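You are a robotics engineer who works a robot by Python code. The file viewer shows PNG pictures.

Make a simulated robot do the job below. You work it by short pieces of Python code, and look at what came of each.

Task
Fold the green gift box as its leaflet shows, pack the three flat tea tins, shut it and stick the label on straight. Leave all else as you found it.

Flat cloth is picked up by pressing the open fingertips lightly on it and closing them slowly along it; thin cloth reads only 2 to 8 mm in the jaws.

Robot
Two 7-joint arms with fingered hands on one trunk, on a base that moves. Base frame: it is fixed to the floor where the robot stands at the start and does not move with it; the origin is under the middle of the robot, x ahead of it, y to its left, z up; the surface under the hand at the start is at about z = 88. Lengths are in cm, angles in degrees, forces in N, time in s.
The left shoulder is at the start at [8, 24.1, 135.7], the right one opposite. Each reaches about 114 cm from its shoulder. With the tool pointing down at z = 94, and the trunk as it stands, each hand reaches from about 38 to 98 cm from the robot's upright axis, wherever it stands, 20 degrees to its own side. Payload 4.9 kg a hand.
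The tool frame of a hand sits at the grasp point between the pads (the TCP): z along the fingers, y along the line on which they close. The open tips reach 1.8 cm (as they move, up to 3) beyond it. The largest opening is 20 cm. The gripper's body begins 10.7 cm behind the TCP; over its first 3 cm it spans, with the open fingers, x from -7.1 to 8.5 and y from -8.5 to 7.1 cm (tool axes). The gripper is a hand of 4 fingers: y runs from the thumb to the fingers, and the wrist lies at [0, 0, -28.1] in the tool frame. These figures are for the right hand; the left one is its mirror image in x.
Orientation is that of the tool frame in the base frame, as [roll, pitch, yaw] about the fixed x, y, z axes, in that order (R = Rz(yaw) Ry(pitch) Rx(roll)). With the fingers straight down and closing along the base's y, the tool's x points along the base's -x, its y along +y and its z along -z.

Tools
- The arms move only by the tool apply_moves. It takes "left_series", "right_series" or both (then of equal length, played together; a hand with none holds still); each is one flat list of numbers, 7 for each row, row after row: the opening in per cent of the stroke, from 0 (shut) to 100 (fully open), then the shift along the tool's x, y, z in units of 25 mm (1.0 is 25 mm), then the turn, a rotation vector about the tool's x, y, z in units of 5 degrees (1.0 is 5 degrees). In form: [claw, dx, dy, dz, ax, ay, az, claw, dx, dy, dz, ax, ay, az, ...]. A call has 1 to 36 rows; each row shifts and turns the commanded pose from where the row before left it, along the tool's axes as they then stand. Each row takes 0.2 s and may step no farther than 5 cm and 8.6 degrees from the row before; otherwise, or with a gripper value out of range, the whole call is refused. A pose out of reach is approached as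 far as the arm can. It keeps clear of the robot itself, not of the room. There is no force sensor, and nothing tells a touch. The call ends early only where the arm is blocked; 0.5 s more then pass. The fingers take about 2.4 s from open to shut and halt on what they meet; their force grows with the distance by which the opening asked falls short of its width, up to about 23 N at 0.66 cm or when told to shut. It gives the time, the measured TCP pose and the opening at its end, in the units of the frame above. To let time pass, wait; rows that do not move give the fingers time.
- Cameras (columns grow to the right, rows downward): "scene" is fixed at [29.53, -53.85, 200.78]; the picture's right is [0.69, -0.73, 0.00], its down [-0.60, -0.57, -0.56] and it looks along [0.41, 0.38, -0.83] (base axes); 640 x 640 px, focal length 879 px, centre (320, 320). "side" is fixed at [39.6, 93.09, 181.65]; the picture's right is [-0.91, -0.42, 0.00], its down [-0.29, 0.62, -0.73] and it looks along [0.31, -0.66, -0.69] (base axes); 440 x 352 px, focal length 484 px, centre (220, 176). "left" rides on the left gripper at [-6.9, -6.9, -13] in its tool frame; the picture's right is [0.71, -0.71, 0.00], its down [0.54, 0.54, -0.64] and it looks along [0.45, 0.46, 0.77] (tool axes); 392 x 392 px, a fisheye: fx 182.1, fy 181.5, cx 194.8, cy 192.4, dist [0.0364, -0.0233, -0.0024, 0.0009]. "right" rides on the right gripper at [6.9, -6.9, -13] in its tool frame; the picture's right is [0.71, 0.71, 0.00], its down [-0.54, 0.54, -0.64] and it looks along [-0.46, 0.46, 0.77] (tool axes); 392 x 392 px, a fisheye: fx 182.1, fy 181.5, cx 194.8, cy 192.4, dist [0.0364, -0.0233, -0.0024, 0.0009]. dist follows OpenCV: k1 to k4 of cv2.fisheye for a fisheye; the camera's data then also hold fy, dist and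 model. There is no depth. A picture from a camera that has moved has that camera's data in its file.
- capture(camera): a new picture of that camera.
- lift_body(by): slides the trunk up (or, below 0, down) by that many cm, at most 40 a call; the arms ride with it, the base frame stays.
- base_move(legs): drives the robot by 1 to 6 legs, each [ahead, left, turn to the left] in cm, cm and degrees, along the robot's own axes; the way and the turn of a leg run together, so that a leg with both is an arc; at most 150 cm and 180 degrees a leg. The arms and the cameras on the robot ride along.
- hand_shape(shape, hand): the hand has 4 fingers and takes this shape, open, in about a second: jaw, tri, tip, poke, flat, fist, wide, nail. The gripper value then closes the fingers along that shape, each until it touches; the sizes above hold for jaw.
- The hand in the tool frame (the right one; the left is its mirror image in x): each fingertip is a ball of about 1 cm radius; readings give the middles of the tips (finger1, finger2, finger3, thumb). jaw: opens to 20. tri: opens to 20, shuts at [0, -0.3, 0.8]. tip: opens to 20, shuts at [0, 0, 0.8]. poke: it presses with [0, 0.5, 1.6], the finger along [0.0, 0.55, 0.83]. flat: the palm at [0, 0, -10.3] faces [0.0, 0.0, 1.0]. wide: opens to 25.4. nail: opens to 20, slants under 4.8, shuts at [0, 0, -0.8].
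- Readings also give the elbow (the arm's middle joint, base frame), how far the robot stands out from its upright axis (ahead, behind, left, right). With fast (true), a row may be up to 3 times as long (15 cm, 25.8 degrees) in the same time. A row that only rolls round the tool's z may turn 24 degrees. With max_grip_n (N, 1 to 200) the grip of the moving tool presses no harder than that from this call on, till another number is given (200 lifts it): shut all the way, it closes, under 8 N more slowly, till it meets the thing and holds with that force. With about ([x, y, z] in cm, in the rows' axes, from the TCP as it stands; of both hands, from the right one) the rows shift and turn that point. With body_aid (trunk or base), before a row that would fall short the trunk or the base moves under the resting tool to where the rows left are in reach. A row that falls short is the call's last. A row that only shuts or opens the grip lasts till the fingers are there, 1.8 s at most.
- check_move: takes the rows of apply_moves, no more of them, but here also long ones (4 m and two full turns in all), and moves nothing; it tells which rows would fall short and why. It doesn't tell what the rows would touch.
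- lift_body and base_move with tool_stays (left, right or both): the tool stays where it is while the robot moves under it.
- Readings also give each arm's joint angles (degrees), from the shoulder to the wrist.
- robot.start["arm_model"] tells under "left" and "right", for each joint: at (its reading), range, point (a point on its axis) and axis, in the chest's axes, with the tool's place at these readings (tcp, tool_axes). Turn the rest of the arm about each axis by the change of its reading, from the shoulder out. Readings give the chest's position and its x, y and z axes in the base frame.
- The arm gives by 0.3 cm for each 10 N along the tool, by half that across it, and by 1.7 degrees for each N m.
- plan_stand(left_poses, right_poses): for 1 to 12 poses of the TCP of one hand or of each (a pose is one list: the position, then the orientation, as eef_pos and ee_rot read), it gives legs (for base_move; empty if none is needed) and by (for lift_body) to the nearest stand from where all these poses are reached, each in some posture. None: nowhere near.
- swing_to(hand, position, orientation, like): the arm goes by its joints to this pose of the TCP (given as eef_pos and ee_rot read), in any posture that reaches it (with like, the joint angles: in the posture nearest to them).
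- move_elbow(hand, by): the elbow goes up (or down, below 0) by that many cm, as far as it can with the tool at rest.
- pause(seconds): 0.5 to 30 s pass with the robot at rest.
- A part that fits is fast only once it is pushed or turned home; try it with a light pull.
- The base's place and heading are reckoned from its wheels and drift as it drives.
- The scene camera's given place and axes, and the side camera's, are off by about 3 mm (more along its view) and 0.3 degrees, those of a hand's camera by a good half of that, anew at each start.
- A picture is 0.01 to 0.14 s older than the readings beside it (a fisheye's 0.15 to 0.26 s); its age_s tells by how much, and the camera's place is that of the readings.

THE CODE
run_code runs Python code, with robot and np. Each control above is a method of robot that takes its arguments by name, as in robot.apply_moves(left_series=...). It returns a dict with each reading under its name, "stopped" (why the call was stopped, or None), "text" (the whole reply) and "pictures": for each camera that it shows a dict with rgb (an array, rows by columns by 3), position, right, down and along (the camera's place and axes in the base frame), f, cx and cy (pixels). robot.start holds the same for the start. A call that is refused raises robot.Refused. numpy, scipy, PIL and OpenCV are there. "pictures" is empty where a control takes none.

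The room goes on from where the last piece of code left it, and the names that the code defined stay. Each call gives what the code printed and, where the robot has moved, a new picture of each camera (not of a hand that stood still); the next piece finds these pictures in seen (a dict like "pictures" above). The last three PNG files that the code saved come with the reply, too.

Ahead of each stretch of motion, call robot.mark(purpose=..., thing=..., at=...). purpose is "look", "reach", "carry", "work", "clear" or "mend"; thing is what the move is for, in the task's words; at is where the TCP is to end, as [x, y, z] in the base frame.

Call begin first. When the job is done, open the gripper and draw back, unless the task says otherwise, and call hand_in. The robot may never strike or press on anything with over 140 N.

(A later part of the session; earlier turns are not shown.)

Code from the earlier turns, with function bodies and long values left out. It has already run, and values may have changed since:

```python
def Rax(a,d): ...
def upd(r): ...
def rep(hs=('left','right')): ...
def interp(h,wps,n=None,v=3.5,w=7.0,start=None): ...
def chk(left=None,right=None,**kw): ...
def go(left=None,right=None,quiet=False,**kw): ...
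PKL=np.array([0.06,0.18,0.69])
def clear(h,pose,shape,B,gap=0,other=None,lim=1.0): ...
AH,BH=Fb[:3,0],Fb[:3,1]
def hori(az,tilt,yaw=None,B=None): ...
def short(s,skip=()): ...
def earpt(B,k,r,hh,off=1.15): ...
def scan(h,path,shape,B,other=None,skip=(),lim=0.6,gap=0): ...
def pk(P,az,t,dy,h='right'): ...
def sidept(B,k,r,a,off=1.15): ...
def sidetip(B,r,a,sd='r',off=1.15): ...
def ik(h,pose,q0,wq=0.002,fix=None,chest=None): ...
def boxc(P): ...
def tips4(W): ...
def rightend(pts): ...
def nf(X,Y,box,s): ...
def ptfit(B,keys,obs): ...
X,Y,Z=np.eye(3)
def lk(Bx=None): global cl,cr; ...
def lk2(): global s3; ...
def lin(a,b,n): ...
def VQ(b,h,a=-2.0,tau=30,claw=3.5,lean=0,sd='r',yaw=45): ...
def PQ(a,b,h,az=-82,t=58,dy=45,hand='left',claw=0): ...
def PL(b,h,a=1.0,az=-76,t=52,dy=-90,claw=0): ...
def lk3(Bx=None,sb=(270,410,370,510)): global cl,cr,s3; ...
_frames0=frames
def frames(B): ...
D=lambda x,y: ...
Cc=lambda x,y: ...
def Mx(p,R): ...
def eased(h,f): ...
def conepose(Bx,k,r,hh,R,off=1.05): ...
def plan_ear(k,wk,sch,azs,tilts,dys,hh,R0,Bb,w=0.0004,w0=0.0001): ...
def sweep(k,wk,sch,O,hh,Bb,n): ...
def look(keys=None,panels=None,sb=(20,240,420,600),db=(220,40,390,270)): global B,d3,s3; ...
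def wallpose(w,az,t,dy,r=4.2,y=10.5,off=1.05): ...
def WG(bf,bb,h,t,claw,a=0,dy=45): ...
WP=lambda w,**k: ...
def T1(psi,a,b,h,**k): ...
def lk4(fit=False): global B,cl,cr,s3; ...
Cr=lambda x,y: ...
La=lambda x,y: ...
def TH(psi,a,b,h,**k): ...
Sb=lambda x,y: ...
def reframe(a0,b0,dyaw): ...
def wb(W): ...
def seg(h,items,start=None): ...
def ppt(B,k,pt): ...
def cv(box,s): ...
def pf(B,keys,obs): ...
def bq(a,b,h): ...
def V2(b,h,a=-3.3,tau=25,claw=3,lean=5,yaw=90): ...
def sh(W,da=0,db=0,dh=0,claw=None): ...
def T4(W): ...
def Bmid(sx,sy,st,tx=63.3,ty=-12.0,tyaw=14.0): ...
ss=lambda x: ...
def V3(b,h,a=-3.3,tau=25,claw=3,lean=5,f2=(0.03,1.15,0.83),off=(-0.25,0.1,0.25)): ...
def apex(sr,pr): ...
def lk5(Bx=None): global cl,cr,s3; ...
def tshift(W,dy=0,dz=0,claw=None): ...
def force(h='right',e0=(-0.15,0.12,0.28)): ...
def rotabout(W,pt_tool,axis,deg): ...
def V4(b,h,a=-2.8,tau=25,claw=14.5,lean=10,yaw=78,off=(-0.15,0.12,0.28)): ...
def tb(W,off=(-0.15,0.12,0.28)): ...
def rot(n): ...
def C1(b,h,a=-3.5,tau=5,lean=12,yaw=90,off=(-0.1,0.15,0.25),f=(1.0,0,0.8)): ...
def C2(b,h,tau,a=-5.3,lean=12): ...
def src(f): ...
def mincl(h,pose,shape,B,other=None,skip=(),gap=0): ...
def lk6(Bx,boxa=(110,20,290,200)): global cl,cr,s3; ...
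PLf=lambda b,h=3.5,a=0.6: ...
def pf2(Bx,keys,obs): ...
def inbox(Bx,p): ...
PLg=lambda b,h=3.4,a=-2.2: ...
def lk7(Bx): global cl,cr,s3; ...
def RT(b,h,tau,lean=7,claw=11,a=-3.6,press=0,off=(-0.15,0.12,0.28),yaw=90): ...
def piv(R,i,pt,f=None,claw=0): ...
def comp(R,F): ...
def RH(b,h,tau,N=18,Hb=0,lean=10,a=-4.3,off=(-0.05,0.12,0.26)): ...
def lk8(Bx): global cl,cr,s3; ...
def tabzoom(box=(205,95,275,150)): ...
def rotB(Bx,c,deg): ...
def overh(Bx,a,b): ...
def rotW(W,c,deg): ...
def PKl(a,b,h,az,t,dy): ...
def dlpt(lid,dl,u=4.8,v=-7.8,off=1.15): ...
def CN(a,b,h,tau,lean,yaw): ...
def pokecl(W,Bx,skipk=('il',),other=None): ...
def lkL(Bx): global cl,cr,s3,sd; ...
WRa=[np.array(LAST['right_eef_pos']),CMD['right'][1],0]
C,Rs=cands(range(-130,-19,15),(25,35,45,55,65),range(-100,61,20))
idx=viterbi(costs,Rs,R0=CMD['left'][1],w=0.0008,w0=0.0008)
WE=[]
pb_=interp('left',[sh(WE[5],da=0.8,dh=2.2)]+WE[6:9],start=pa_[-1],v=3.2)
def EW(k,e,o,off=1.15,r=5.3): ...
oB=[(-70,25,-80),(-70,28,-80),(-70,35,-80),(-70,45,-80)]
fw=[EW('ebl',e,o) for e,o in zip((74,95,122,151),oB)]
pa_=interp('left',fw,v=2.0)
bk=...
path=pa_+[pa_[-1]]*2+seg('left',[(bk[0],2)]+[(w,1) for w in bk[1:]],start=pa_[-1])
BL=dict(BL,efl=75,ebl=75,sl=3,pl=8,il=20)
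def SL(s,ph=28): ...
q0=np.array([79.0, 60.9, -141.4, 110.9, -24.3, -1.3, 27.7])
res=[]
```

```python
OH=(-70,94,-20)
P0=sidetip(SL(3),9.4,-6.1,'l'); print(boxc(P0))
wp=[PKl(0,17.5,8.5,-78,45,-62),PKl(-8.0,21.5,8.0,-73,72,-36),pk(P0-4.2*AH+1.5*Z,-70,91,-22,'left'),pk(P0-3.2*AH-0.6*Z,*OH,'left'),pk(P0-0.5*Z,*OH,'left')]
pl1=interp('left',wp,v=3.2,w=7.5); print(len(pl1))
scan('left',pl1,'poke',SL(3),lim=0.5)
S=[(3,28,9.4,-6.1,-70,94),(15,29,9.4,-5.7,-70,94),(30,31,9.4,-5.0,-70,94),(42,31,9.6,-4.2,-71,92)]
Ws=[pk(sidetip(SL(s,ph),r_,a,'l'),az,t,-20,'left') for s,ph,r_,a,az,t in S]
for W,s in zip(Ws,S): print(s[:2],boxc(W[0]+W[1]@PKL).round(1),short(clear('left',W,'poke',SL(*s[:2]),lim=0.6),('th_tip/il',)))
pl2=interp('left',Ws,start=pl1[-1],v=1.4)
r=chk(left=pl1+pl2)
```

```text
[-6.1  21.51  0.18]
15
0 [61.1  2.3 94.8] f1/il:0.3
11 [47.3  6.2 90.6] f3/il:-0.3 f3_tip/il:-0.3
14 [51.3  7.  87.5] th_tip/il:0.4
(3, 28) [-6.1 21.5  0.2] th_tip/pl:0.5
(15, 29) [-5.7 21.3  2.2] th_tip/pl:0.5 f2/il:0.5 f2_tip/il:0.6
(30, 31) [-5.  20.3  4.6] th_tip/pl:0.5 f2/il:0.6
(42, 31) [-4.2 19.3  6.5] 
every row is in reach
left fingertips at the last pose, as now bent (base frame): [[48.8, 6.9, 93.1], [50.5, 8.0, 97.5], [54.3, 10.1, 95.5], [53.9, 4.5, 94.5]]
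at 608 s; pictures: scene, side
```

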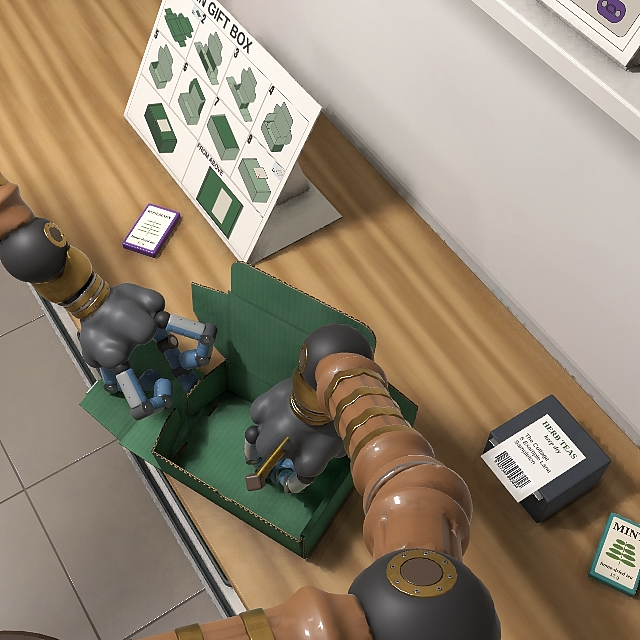

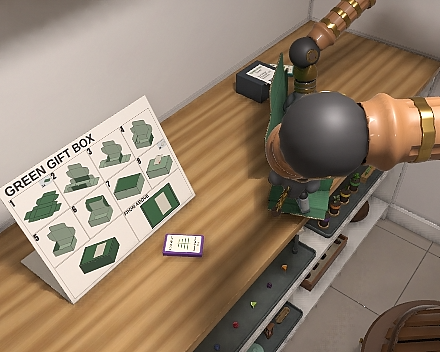

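```python
wp=[PKl(0,17.5,9.0,-78,45,-62),PKl(-8.5,23.5,8.5,-73,72,-36),pk(P0-4.6*AH+3.0*BH+1.5*Z,-70,91,-22,'left'),pk(P0-3.4*AH+1.2*BH-0.7*Z,*OH,'left'),pk(P0-0.5*Z+0.2*AH,*OH,'left')]
pl1=interp('left',wp,v=3.2,w=7.5)
bad=scan('left',pl1[1:],'poke',SL(3),lim=0.35)
pl2=interp('left',[sh(w,da=0.2) for w in Ws[:3]],start=pl1[-1],v=1.3)
r=chk(left=pl1+pl2)
if not bad and 'every row' in r['text']:
    robot.mark(purpose='reach',thing='left side flap of the gift box',at=pl1[-1][0].round(1).tolist())
    go(left=pl1,quiet=True)
    robot.mark(purpose='work',thing='left side wall of the gift box',at=pl2[-1][0].round(1).tolist())
    go(left=pl2); print(force('right',(0,0.1,0.2)))
    lkL(SL(30,31))
```

```text
every row is in reach
left fingertips at the last pose, as now bent (base frame): [[48.0, 7.7, 91.1], [49.6, 9.0, 95.5], [53.4, 11.1, 93.5], [53.1, 5.4, 92.6]]
t 613.7 stopped None
left poke p [52.65  6.38 92.47] err [-0.18  0.27 -0.02] rerr [0.39 0.19 0.02] gap 0.0 q [92.5, 43.3, -138.7, 97.7, -3.2, 32.6, 9.6] elb [9.42, 52.78, 111.21]
   tips tool [[-3.39, -0.03, -3.88], [-0.02, 3.44, -3.9], [3.43, 0.05, -3.79], [0.01, -0.08, 0.8]]
   tips base [[47.96, 7.98, 91.04], [49.5, 9.26, 95.45], [53.38, 11.34, 93.45], [53.1, 5.71, 92.45]]
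[ -5. -14. -24.]
L [[-9.43, 23.76, 2.94], [-7.67, 24.71, 7.35], [-3.46, 26.0, 5.35], [-4.84, 20.54, 4.35]]
at 614 s; pictures: scene, left, side, c.png, a.png
```

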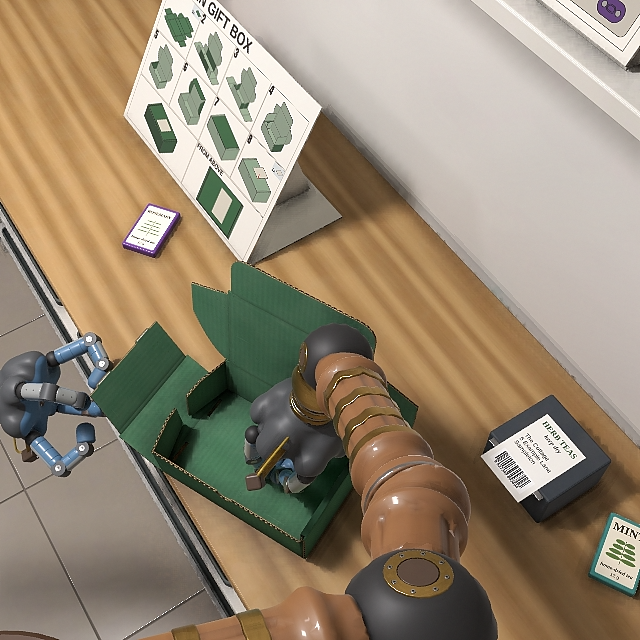

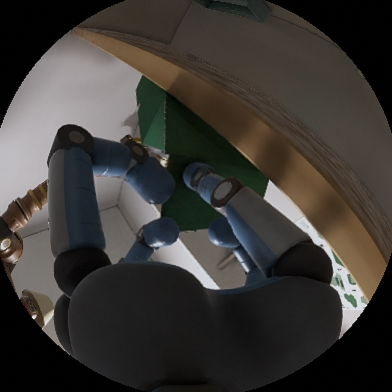

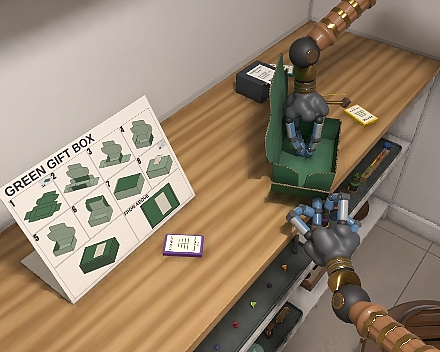

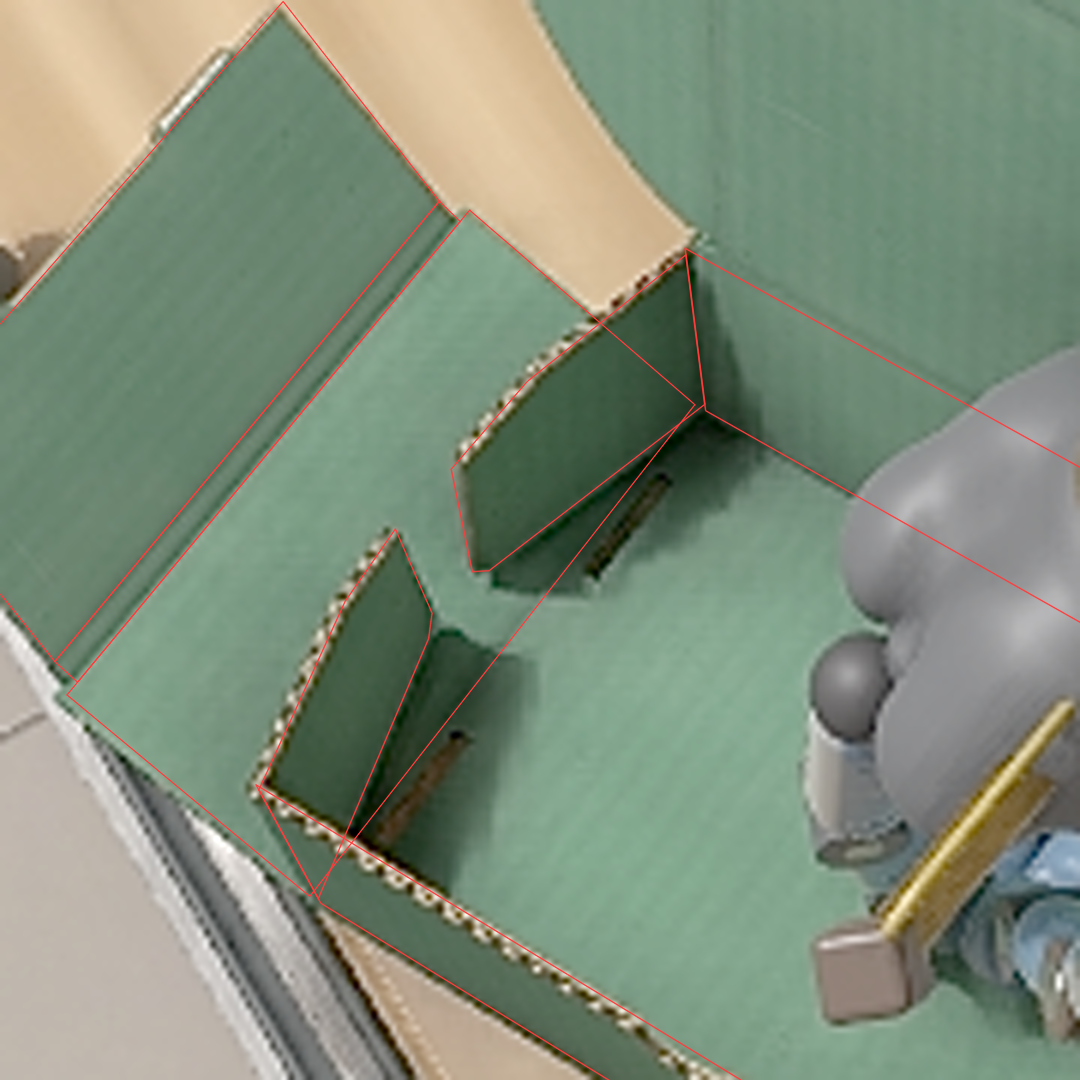

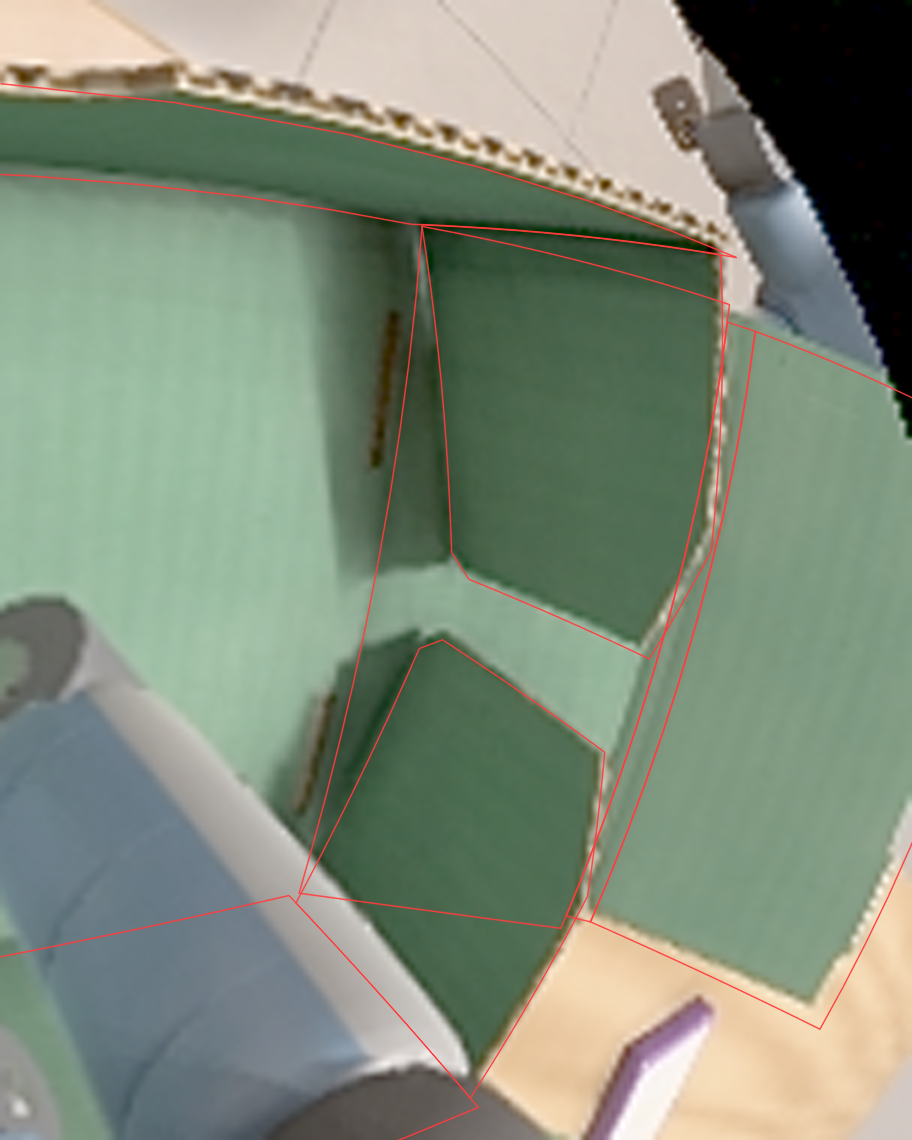

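```python
S=[(42,31,9.6,-4.0,-71,92,-20),(56,32,9.9,-3.0,-73,87,-22),(76,34,10.5,-2.0,-76,79,-26),(91,42,11.4,-1.2,-78,70,-30),(91.5,60,12.4,-0.8,-80,58,-33),(91.5,78,12.9,-0.8,-80,47,-35)]
Ws=[pk(sidetip(SL(s,ph),r_,a,'l'),az,t,dy,'left') for s,ph,r_,a,az,t,dy in S]
for W,s in zip(Ws,S): print(s[:2],boxc(W[0]+W[1]@PKL).round(1),short(clear('left',W,'poke',SL(*s[:2]),other=('right',WRa,'jaw',0),lim=0.6),('th_tip/il',)))
pl2=interp('left',Ws[:2],v=1.3); r=chk(left=pl2+interp('left',Ws[2:],start=pl2[-1],v=2))
robot.mark(purpose='work',thing='left side wall of the gift box',at=Ws[-1][0].round(1).tolist())
go(left=pl2); print(force('right',(0,0.1,0.2)))
lkL(SL(56,32))
```

```text
(42, 31) [-4.  19.3  6.5] 
(56, 32) [-3.  17.4  8.4] 
(76, 34) [-2.  14.  10.4] 
(91, 42) [-1.2 10.2 11.1] 
(91.5, 60) [-0.8  8.3 11. ] 
(91.5, 78) [-0.8  6.9  9.9] 
every row is in reach
left fingertips at the last pose, as now bent (base frame): [[55.3, -3.4, 99.6], [57.3, -6.1, 103.1], [61.5, -3.9, 102.4], [59.7, -6.8, 97.8]]
t 615.3 stopped None
left poke p [55.03  3.68 96.44] err [-0.15  0.01  0.09] rerr [0.23 0.08 0.23] gap 0.0 q [83.2, 49.3, -133.4, 106.0, -3.5, 19.6, 14.5] elb [14.67, 55.7, 114.54]
   tips tool [[-3.39, -0.03, -3.88], [-0.02, 3.44, -3.9], [3.43, 0.05, -3.79], [0.06, 0.08, 0.81]]
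   tips base [[50.39, 5.65, 95.36], [52.11, 6.32, 99.84], [56.04, 8.45, 97.99], [55.44, 2.98, 96.49]]
[ -5. -14. -24.]
L [[-7.5, 21.01, 7.26], [-5.69, 21.32, 11.74], [-1.42, 22.64, 9.89], [-3.08, 17.39, 8.39]]
at 615 s; pictures: scene, left, side, c.png, a.png
```

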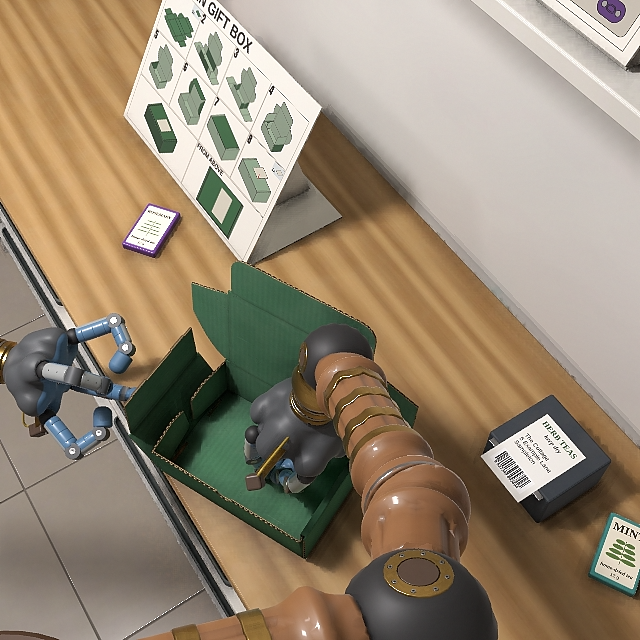

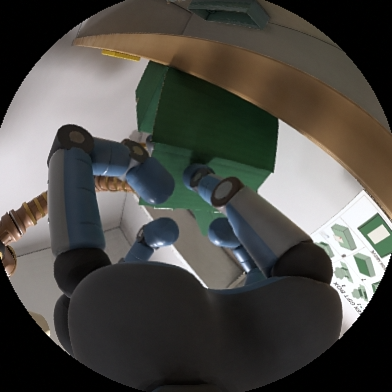

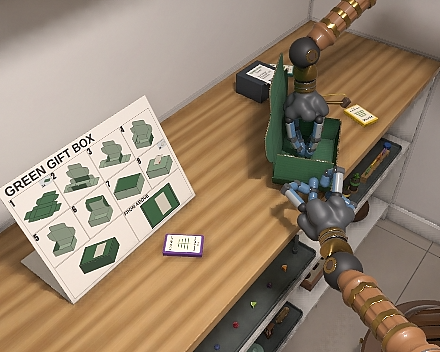

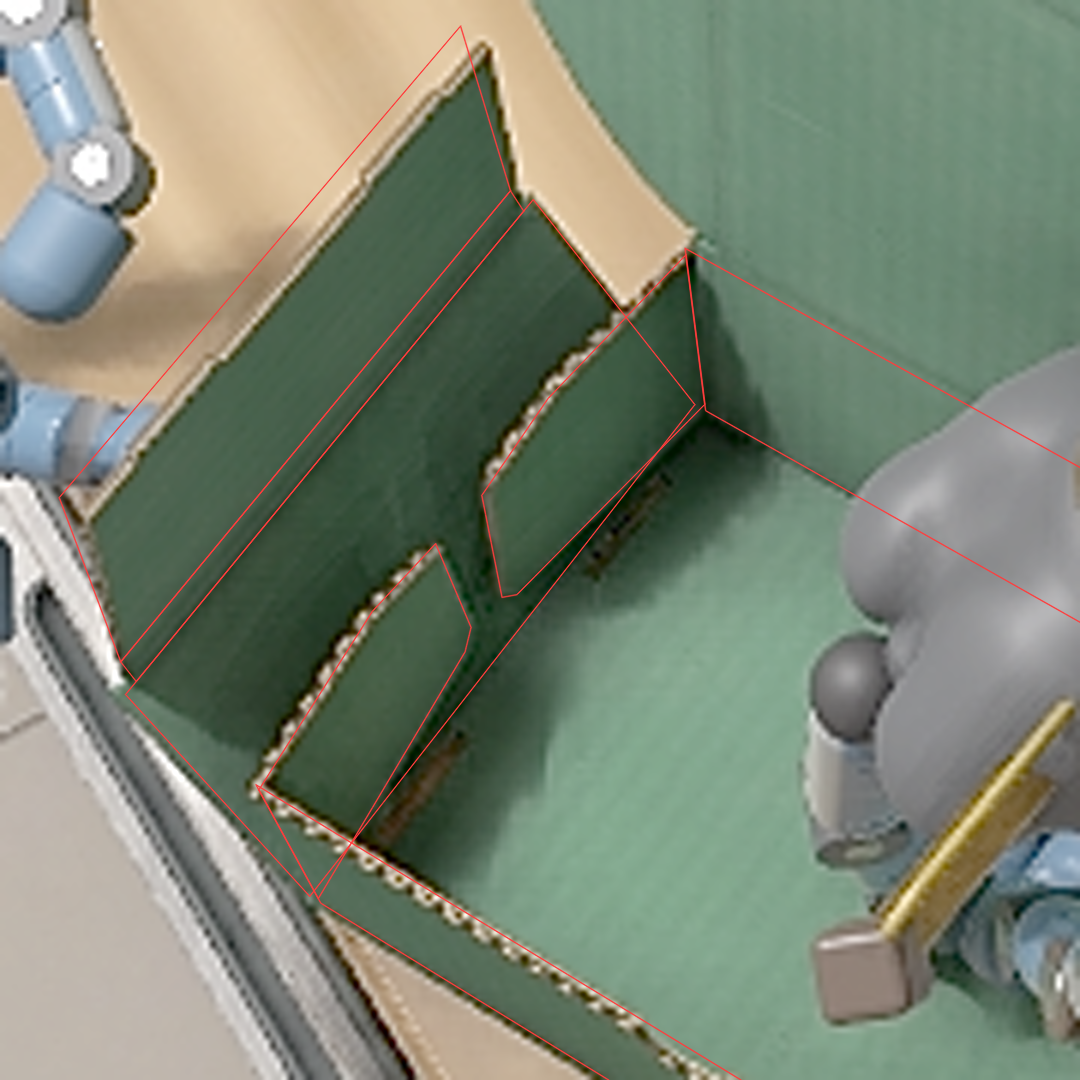

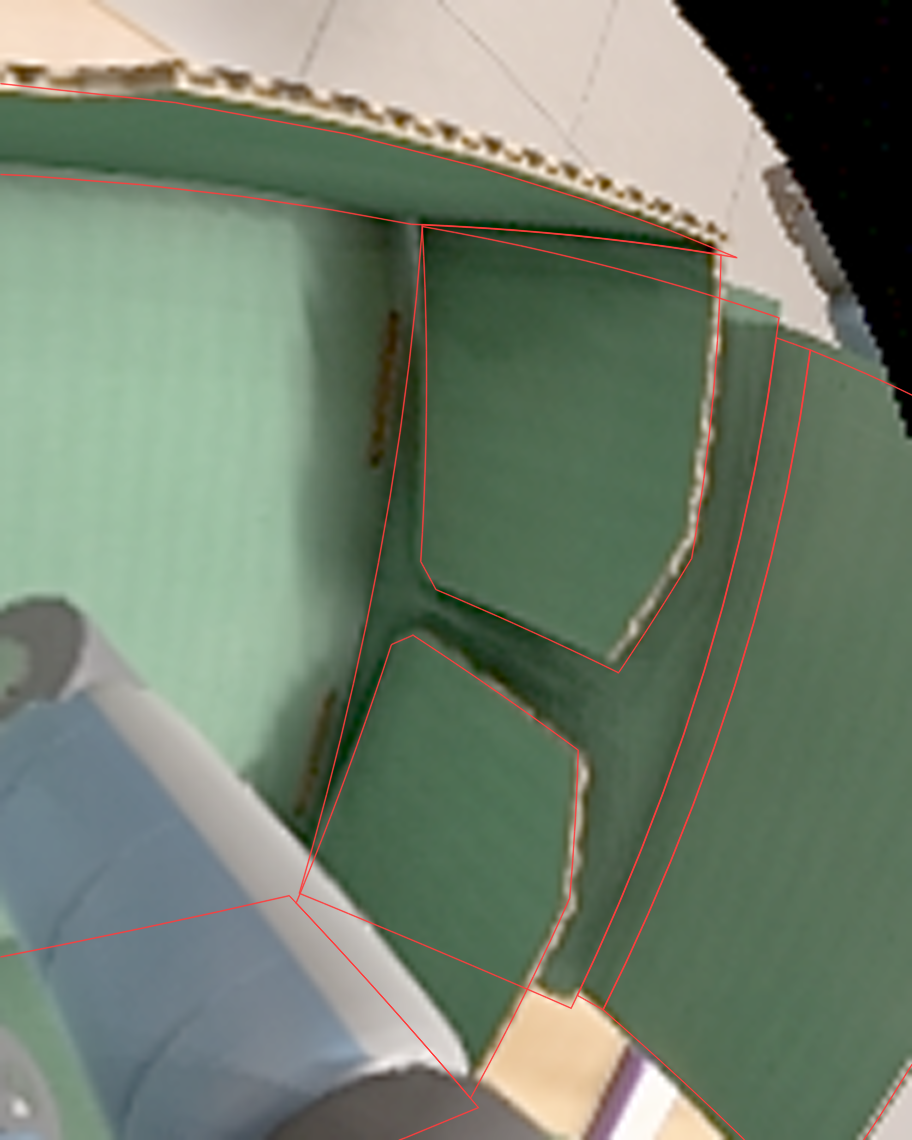

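```python
S=[(76,38,9.8,-2.0,-76,79,-26),(91.5,42,10.0,-1.2,-78,70,-30),(91.5,62,11.5,-0.8,-80,56,-33),(91.5,84,12.4,-0.8,-80,42,-35)]
Ws=[pk(sidetip(SL(s,ph),r_,a,'l'),az,t,dy,'left') for s,ph,r_,a,az,t,dy in S]
for W,s in zip(Ws,S): print(s[:2],boxc(W[0]+W[1]@PKL).round(1),short(clear('left',W,'poke',SL(*s[:2]),other=('right',WRa,'jaw',0),lim=0.6),('th_tip/il',)))
pl2=interp('left',Ws,v=1.9,w=6.5); r=chk(left=pl2)
go(left=pl2); print(force('right',(0,0.1,0.2)))
lkL(SL(91.5,84))
```

```text
(76, 38) [-2.  14.   9.8] 
(91.5, 42) [-1.2 11.1 10.1] 
(91.5, 62) [-0.8  8.9 10.5] 
(91.5, 84) [-0.8  7.2  9.4] 
every row is in reach
left fingertips at the last pose, as now bent (base frame): [[55.3, -3.2, 99.5], [57.4, -6.2, 102.7], [61.6, -4.0, 102.0], [59.5, -6.6, 97.4]]
t 617.9 stopped None
left poke p [59.44 -6.05 97.96] err [-0.06 -0.06  0.07] rerr [0.11 0.06 0.15] gap 0.0 q [29.3, 92.9, -131.1, 115.3, 21.6, -19.2, 31.3] elb [48.63, 43.36, 145.56]
   tips tool [[-3.39, -0.03, -3.88], [-0.02, 3.44, -3.9], [3.43, 0.05, -3.79], [-0.01, 0.01, 0.68]]
   tips base [[55.39, -3.28, 99.54], [57.4, -6.3, 102.74], [61.65, -4.07, 102.12], [59.59, -6.48, 97.46]]
[ -3. -19. -27.]
L [[-4.35, 11.27, 11.44], [-2.97, 7.92, 14.64], [1.64, 9.27, 14.02], [-0.85, 7.31, 9.36]]
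at 618 s; pictures: scene, left, side, c.png, a.png
```

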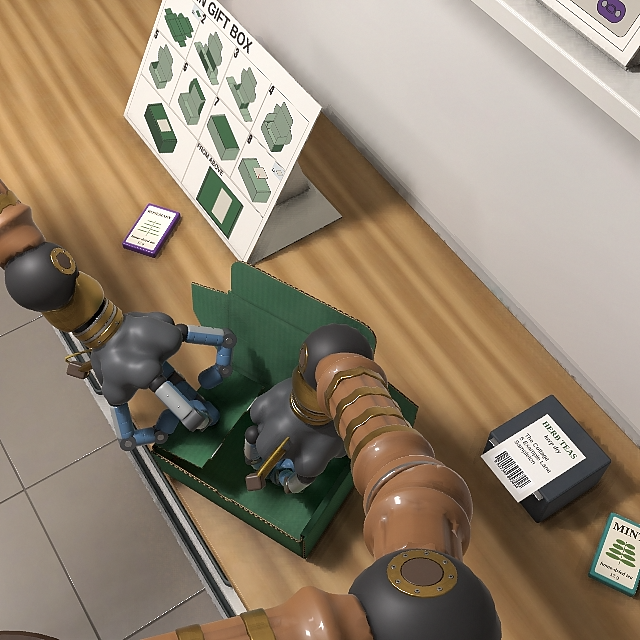

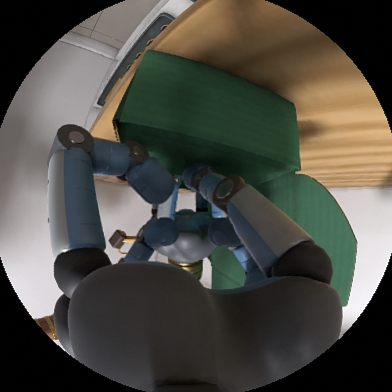

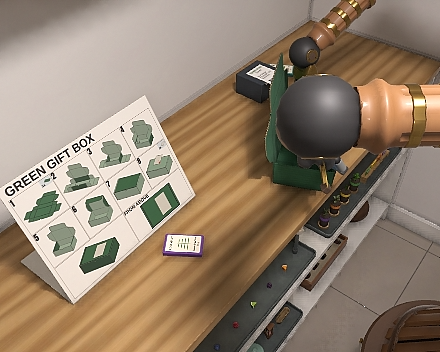

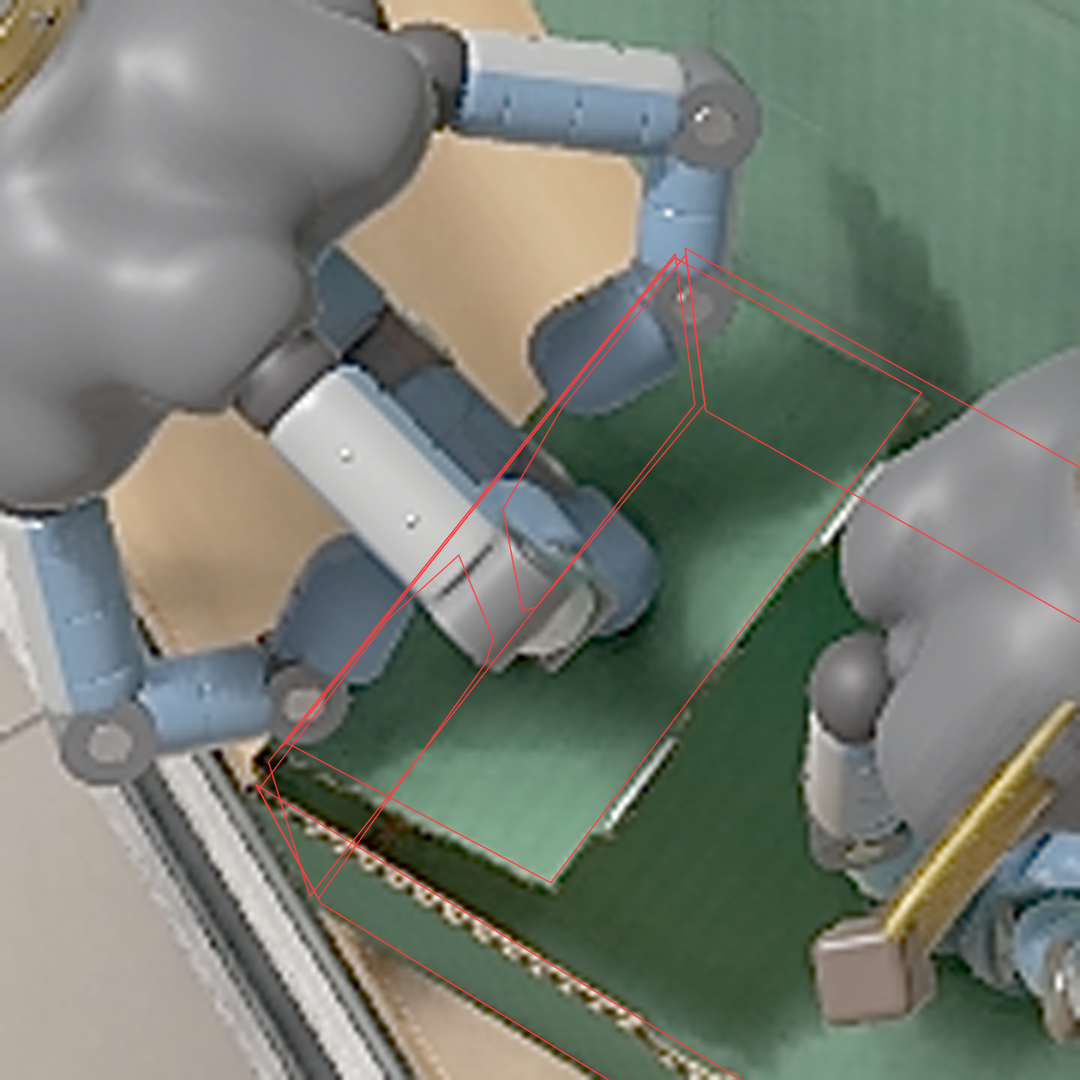

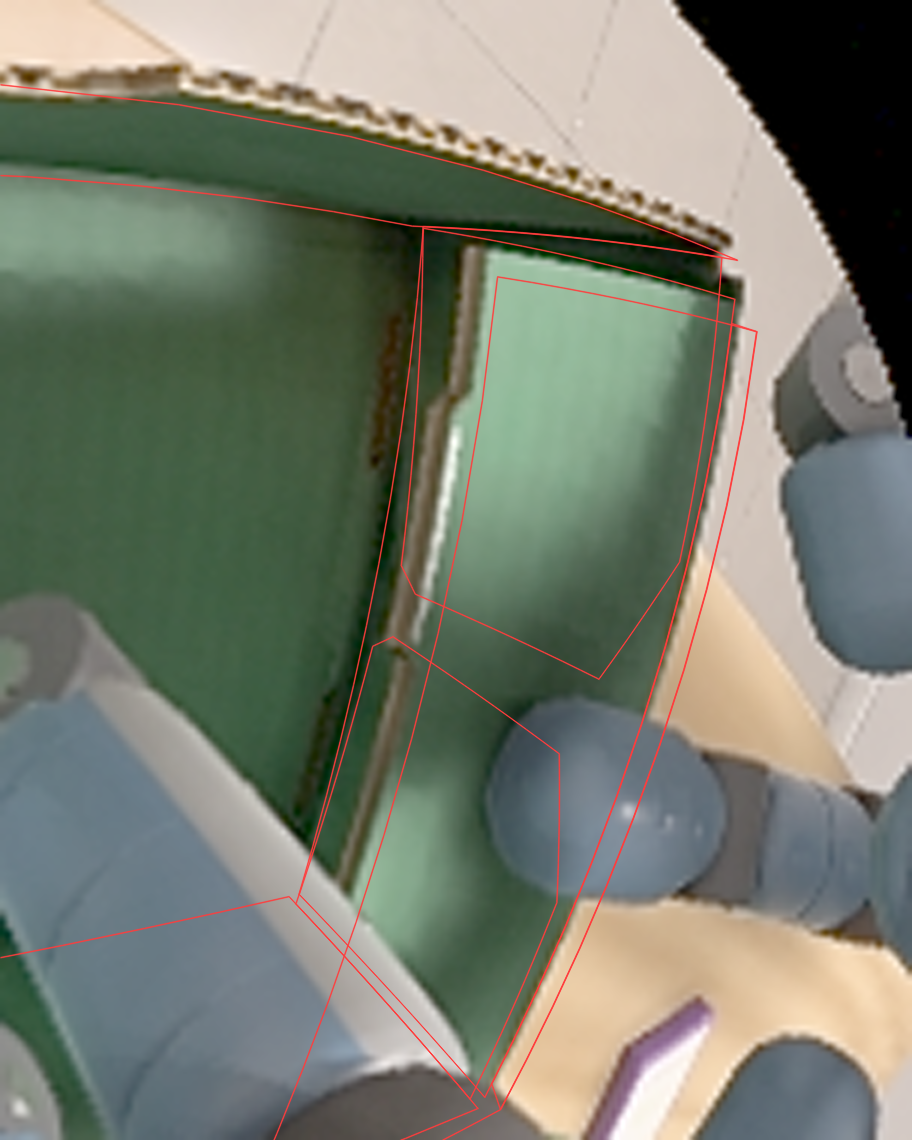

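```python
def ST(s,f,ps=0.5): return dict(SL(s),pl=f*ps,il=f*(1-ps))
def JXR(tau,lean=3): return Rax(BH,-lean)@hori(-90,tau,-135)
def JXc(b,h,tau,r,a=-1.0,lean=3): R=JXR(tau,lean); return [bq(a,b,h)-R@np.array([0,0,.8]),R,(r-1)*10]
def JXs(Bx,tau,r,rho=None,off=1.12,a=-1.0,bout=13.1):
    g=r*np.sqrt(2); d=np.array([np.cos(np.radians(tau)),-np.sin(np.radians(tau))])*g
    f=lambda x: boxc(sidept(Bx,'il',x,a,off))[1:]
    if rho is None:
        xs=np.linspace(1,7,121); rho=xs[np.argmin([abs(f(x)[0]+d[0]-bout) for x in xs])]
    c=f(rho)+d/2; return JXc(c[0],c[1],tau,r,a),rho
rr=3.8
T=[(60,55,42,4.5,2.4),(70,58,40,4.3,1.12),(82,64,36,4.0,1.12),(90.5,74,31,3.6,1.12),(90,90,25,None,1.12),(90,105,19,None,1.12),(90,120,14,None,1.12),(90,135,9,None,1.12),(90,147,5,None,1.12),(90,154,2,None,1.12),(90,156.5,0,None,1.12)]
WJ=[]
for s,f,tau,rho,off in T:
    Bx=ST(s,f); W,rho=JXs(Bx,tau,rr,rho,off); WJ.append(W)
    print(s,f,tau,round(rho,1),np.array([boxc(p) for p in tips4(W)])[[0,2]].round(1).tolist(),short(clear('left',W,'jaw',Bx,gap=(rr-1)*2,other=('right',WRa,'jaw',0),lim=0.6),('tip/il',)))
Wo=JXc(17.5,21,42,11,a=-3.5); print(clear('left',Wo,'jaw',ST(60,55),gap=20,other=('right',WRa,'jaw',0),lim=1.5),'|',clear('left',Wo,'poke',ST(60,55),lim=1.5))
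Wm=PKl(-1.3,10,14.3,-83,42,-38)
pe=interp('left',[Wm,[Wo[0],Wo[1],100]],v=3.0)
r=chk(left=pe+interp('left',WJ,start=Wo,v=2))
```

```text
Traceback (most recent call last):
  File "code371", line 9, in JXs
    c=f(rho)+d/2; return JXc(c[0],c[1],tau,r,a),rho
      ~^^^^^
  File "code371", line 6, in <lambda>
    f=lambda x: boxc(sidept(Bx,'il',x,a,off))[1:]
                     ~~~~~~^^^^^^^^^^^^^^^^^
  File "code79", line 5, in sidept
    return ap(frames(B)[k],[r,sg*a,-off])
              ~~~~~~^^^
  File "code211", line 3, in frames
    F=_frames0(B)
TypeError: 'list' object is not callable
at 618 s; pictures: none, as the robot has not moved
```

```python
TL=T
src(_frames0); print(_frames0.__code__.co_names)
import linecache,re
for k in list(linecache.cache):
    if k.startswith('code'):
        t=''.join(linecache.cache[k][2]) if len(linecache.cache[k])>2 else ''
        for m in re.finditer(r'^(def T\(.*|T ?= ?lambda.*)$',t,re.M): print(k,t[m.start():m.start()+300])
```

```text
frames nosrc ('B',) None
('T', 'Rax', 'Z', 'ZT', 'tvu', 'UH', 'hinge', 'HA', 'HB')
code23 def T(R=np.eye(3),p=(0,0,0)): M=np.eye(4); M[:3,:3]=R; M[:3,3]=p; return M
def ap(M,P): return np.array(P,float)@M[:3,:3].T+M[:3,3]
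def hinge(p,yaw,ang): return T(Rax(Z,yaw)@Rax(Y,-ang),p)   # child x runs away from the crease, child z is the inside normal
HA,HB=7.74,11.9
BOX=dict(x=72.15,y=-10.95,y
at 618 s; pictures: none, as the robot has not moved
```

```python
def T(R=np.eye(3),p=(0,0,0)): M=np.eye(4); M[:3,:3]=R; M[:3,3]=p; return M
FUNCS={k:v for k,v in globals().items() if callable(v) and not k.startswith('_')}
def guard():
    for k,v in FUNCS.items():
        if not callable(globals().get(k)): globals()[k]=v; print('restored',k)
print(sorted(k for k in FUNCS if len(k)<=3))
WJ=[]
for s,f,tau,rho,off in TL:
    Bx=ST(s,f); W,rho=JXs(Bx,tau,rr,rho,off); WJ.append(W)
    print(s,f,tau,round(rho,1),np.array([boxc(p) for p in tips4(W)])[[0,2]].round(1).tolist(),short(clear('left',W,'jaw',Bx,gap=(rr-1)*2,other=('right',WRa,'jaw',0),lim=0.6),('tip/il',)))
Wo=JXc(17.5,21,42,11,a=-3.5); print(clear('left',Wo,'jaw',ST(60,55),gap=20,other=('right',WRa,'jaw',0),lim=1.5),'|',clear('left',Wo,'poke',ST(60,55),lim=1.5))
Wm=PKl(-1.3,10,14.3,-83,42,-38)
pe=interp('left',[Wm,[Wo[0],Wo[1],100]],v=3.0)
r=chk(left=pe+interp('left',WJ,start=Wo,v=2.5))
```

```text
['A_', 'BQ', 'C1', 'C2', 'CN', 'CQ', 'Cc', 'Cr', 'Cr5', 'D', 'D_', 'EW', 'JP', 'JQ', 'JXR', 'JXc', 'JXs', 'LH', 'LP', 'L_', 'La', 'Mx', 'PKl', 'PL', 'PLf', 'PLg', 'PQ', 'P_', 'Q_', 'RH', 'RT', 'R_', 'Rax', 'Rm', 'Ro', 'Rot', 'SB', 'SL', 'SQ', 'ST', 'S_', 'Sb', 'Sb5', 'T', 'T1', 'T4', 'TF', 'TH', 'V2', 'V3', 'V4', 'VQ', 'WG', 'WP', 'WQ', 'W_', 'ap', 'at', 'avg', 'bp', 'bq', 'ca', 'cb', 'cc', 'chk', 'cs', 'cu2', 'cu3', 'cu4', 'cu5', 'cv', 'dif', 'el', 'enh', 'eul', 'fix', 'fk', 'fl', 'fp', 'fp2', 'go', 'hm', 'hmj', 'ik', 'lin', 'lk', 'lk2', 'lk3', 'lk4', 'lk5', 'lk6', 'lk7', 'lk8', 'lkL', 'mir', 'nf', 'ona', 'onh', 'onz', 'ori', 'ov', 'pad', 'pen', 'pf',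 'pf2', 'piv', 'pk', 'ppt', 'ray', 'rc', 'rel', 'rep', 'rot', 'seg', 'sh', 'sl', 'sl2', 'src', 'ss', 'tb', 'top', 'tov', 'tri', 'tvu', 'upd', 'wb']
60 55 42 4.5 [[1.6, 15.8, 12.2], [-3.6, 19.8, 8.3]] 
70 58 40 4.3 [[1.6, 12.5, 11.7], [-3.6, 16.6, 8.0]] 
82 64 36 4.0 [[1.6, 9.9, 11.1], [-3.6, 14.2, 7.7]] f1_tip/sl:0.3 th_tip/sl:0.4 f1_tip/pl:0.3 th_tip/pl:0.4
90.5 74 31 3.6 [[1.6, 8.2, 10.0], [-3.6, 12.8, 6.9]] f1_tip/efl:0.0 th_tip/ebl:0.3 f1_tip/sl:-0.2 th_tip/sl:-0.2 f1_tip/pl:-0.1 th_tip/pl:-0.2
90 90 25 3.2 [[1.6, 8.2, 9.0], [-3.6, 13.1, 6.5]] f1_tip/efl:0.3 th_tip/ebl:0.3 f1_tip/sl:0.1 th_tip/sl:0.1 f1_tip/pl:0.3 th_tip/pl:0.2
90 105 19 3.1 [[1.6, 8.0, 8.1], [-3.6, 13.1, 6.1]] f1_tip/efl:0.3 th_tip/ebl:0.3 f1_tip/sl:0.1 th_tip/sl:0.1 f1_tip/pl:0.4 th_tip/pl:0.4
90 120 14 3.2 [[1.7, 7.9, 7.1], [-3.6, 13.1, 5.5]] f1_tip/efl:0.3 th_tip/ebl:0.3 f1_tip/sl:0.1 th_tip/sl:0.1 f1_tip/pl:0.5 th_tip/pl:0.4
90 135 9 3.7 [[1.7, 7.8, 5.8], [-3.7, 13.1, 4.7]] f1/efl:0.6 f1_tip/efl:0.3 th_tip/ebl:0.3 f1/sl:0.3 f1_tip/sl:0.1 th/sl:0.3 th_tip/sl:0.1 f1/pl:0.3 f1_tip/pl:0.6 th/pl:0.3 th_tip/pl:0.5
90 147 5 4.6 [[1.7, 7.7, 4.3], [-3.7, 13.1, 3.6]] f1/efl:0.4 f1_tip/efl:0.3 th/ebl:0.4 th_tip/ebl:0.3 f1/sl:0.1 f1_tip/sl:0.1 th/sl:0.1 th_tip/sl:0.1 f1/pl:0.5 th/pl:0.4 body/OTHER:0.4
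90 154 2 5.6 [[1.7, 7.7, 3.0], [-3.7, 13.1, 2.6]] f1/efl:0.3 f1_tip/efl:0.3 th/ebl:0.2 th_tip/ebl:0.3 f1/sl:0.0 f1_tip/sl:0.1 th/sl:0.0 th_tip/sl:0.1 body/OTHER:-0.6
90 156.5 0 6.1 [[1.7, 7.7, 2.4], [-3.7, 13.1, 2.1]] f1/efl:0.2 f1_tip/efl:0.3 th/ebl:0.1 th_tip/ebl:0.3 f1/sl:-0.1 f1_tip/sl:0.1 th/sl:-0.1 th_tip/sl:0.1 body/OTHER:-1.0
 | 
every row is in reach
left fingertips at the last pose, as now bent (base frame): [[55.7, -1.6, 95.0], [56.6, -6.3, 95.0], [61.3, -5.4, 95.2], [58.7, -3.5, 90.6]]
at 618 s; pictures: scene, side
```

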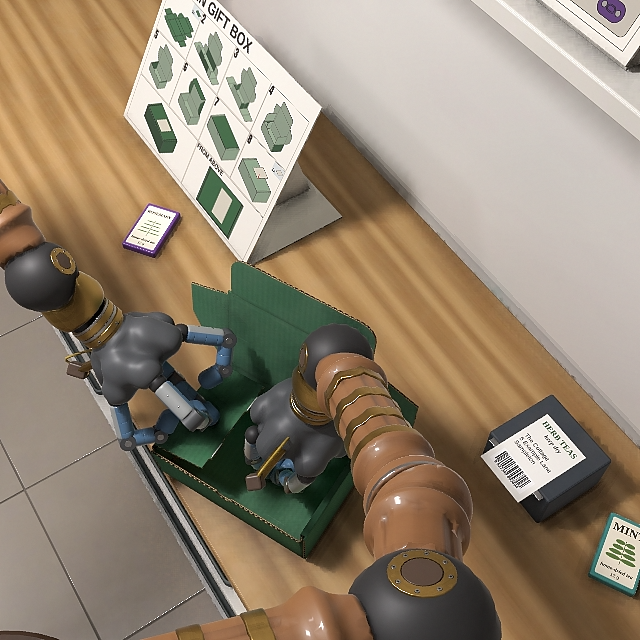

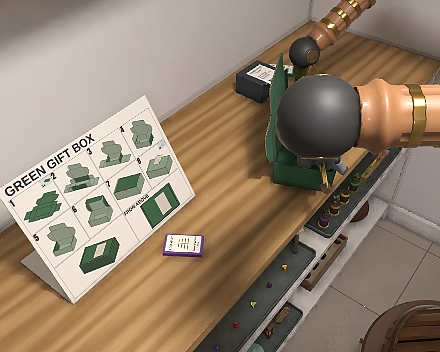

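```python
robot.mark(purpose='reach',thing='left inner side panel of the gift box',at=WJ[0][0].round(1).tolist())
Wm=PKl(-1.3,12,13.5,-83,42,-38); Wo=JXc(19,19.5,42,11,a=-3.0)
print(clear('left',Wo,'jaw',ST(56,52),gap=20,other=('right',WRa,'jaw',0),lim=1.5))
pe=interp('left',[Wm,[Wo[0],Wo[1],100]],v=3.0)
go(left=pe,quiet=True)
r=upd(robot.hand_shape(shape='jaw',hand='left')); rep(['left'])
lkL(ST(58,55))
```

```text
t 620.9 stopped None
left jaw p [ 54.92   5.13 108.24] err [-0.15  0.04  0.05] rerr [ 0.06  0.12 -0.04] gap 19.27 q [42.2, 111.3, -132.8, 128.6, 14.8, -4.7, 21.2] elb [41.81, 50.31, 159.57]
   tips tool [[-10.68, 0.01, 0.92], [-0.04, 10.81, 0.92], [10.7, -0.03, 0.91], [0.01, -10.88, 1.09]]
   tips base [[46.83, 8.62, 102.14], [48.41, -2.57, 112.25], [63.35, 0.46, 112.98], [61.79, 11.58, 102.69]]
L [[-10.42, 24.61, 14.04], [-11.06, 13.33, 24.15], [4.19, 13.38, 24.88], [4.83, 24.59, 14.59]]
at 621 s; pictures: scene, left, side, c.png, a.png
```

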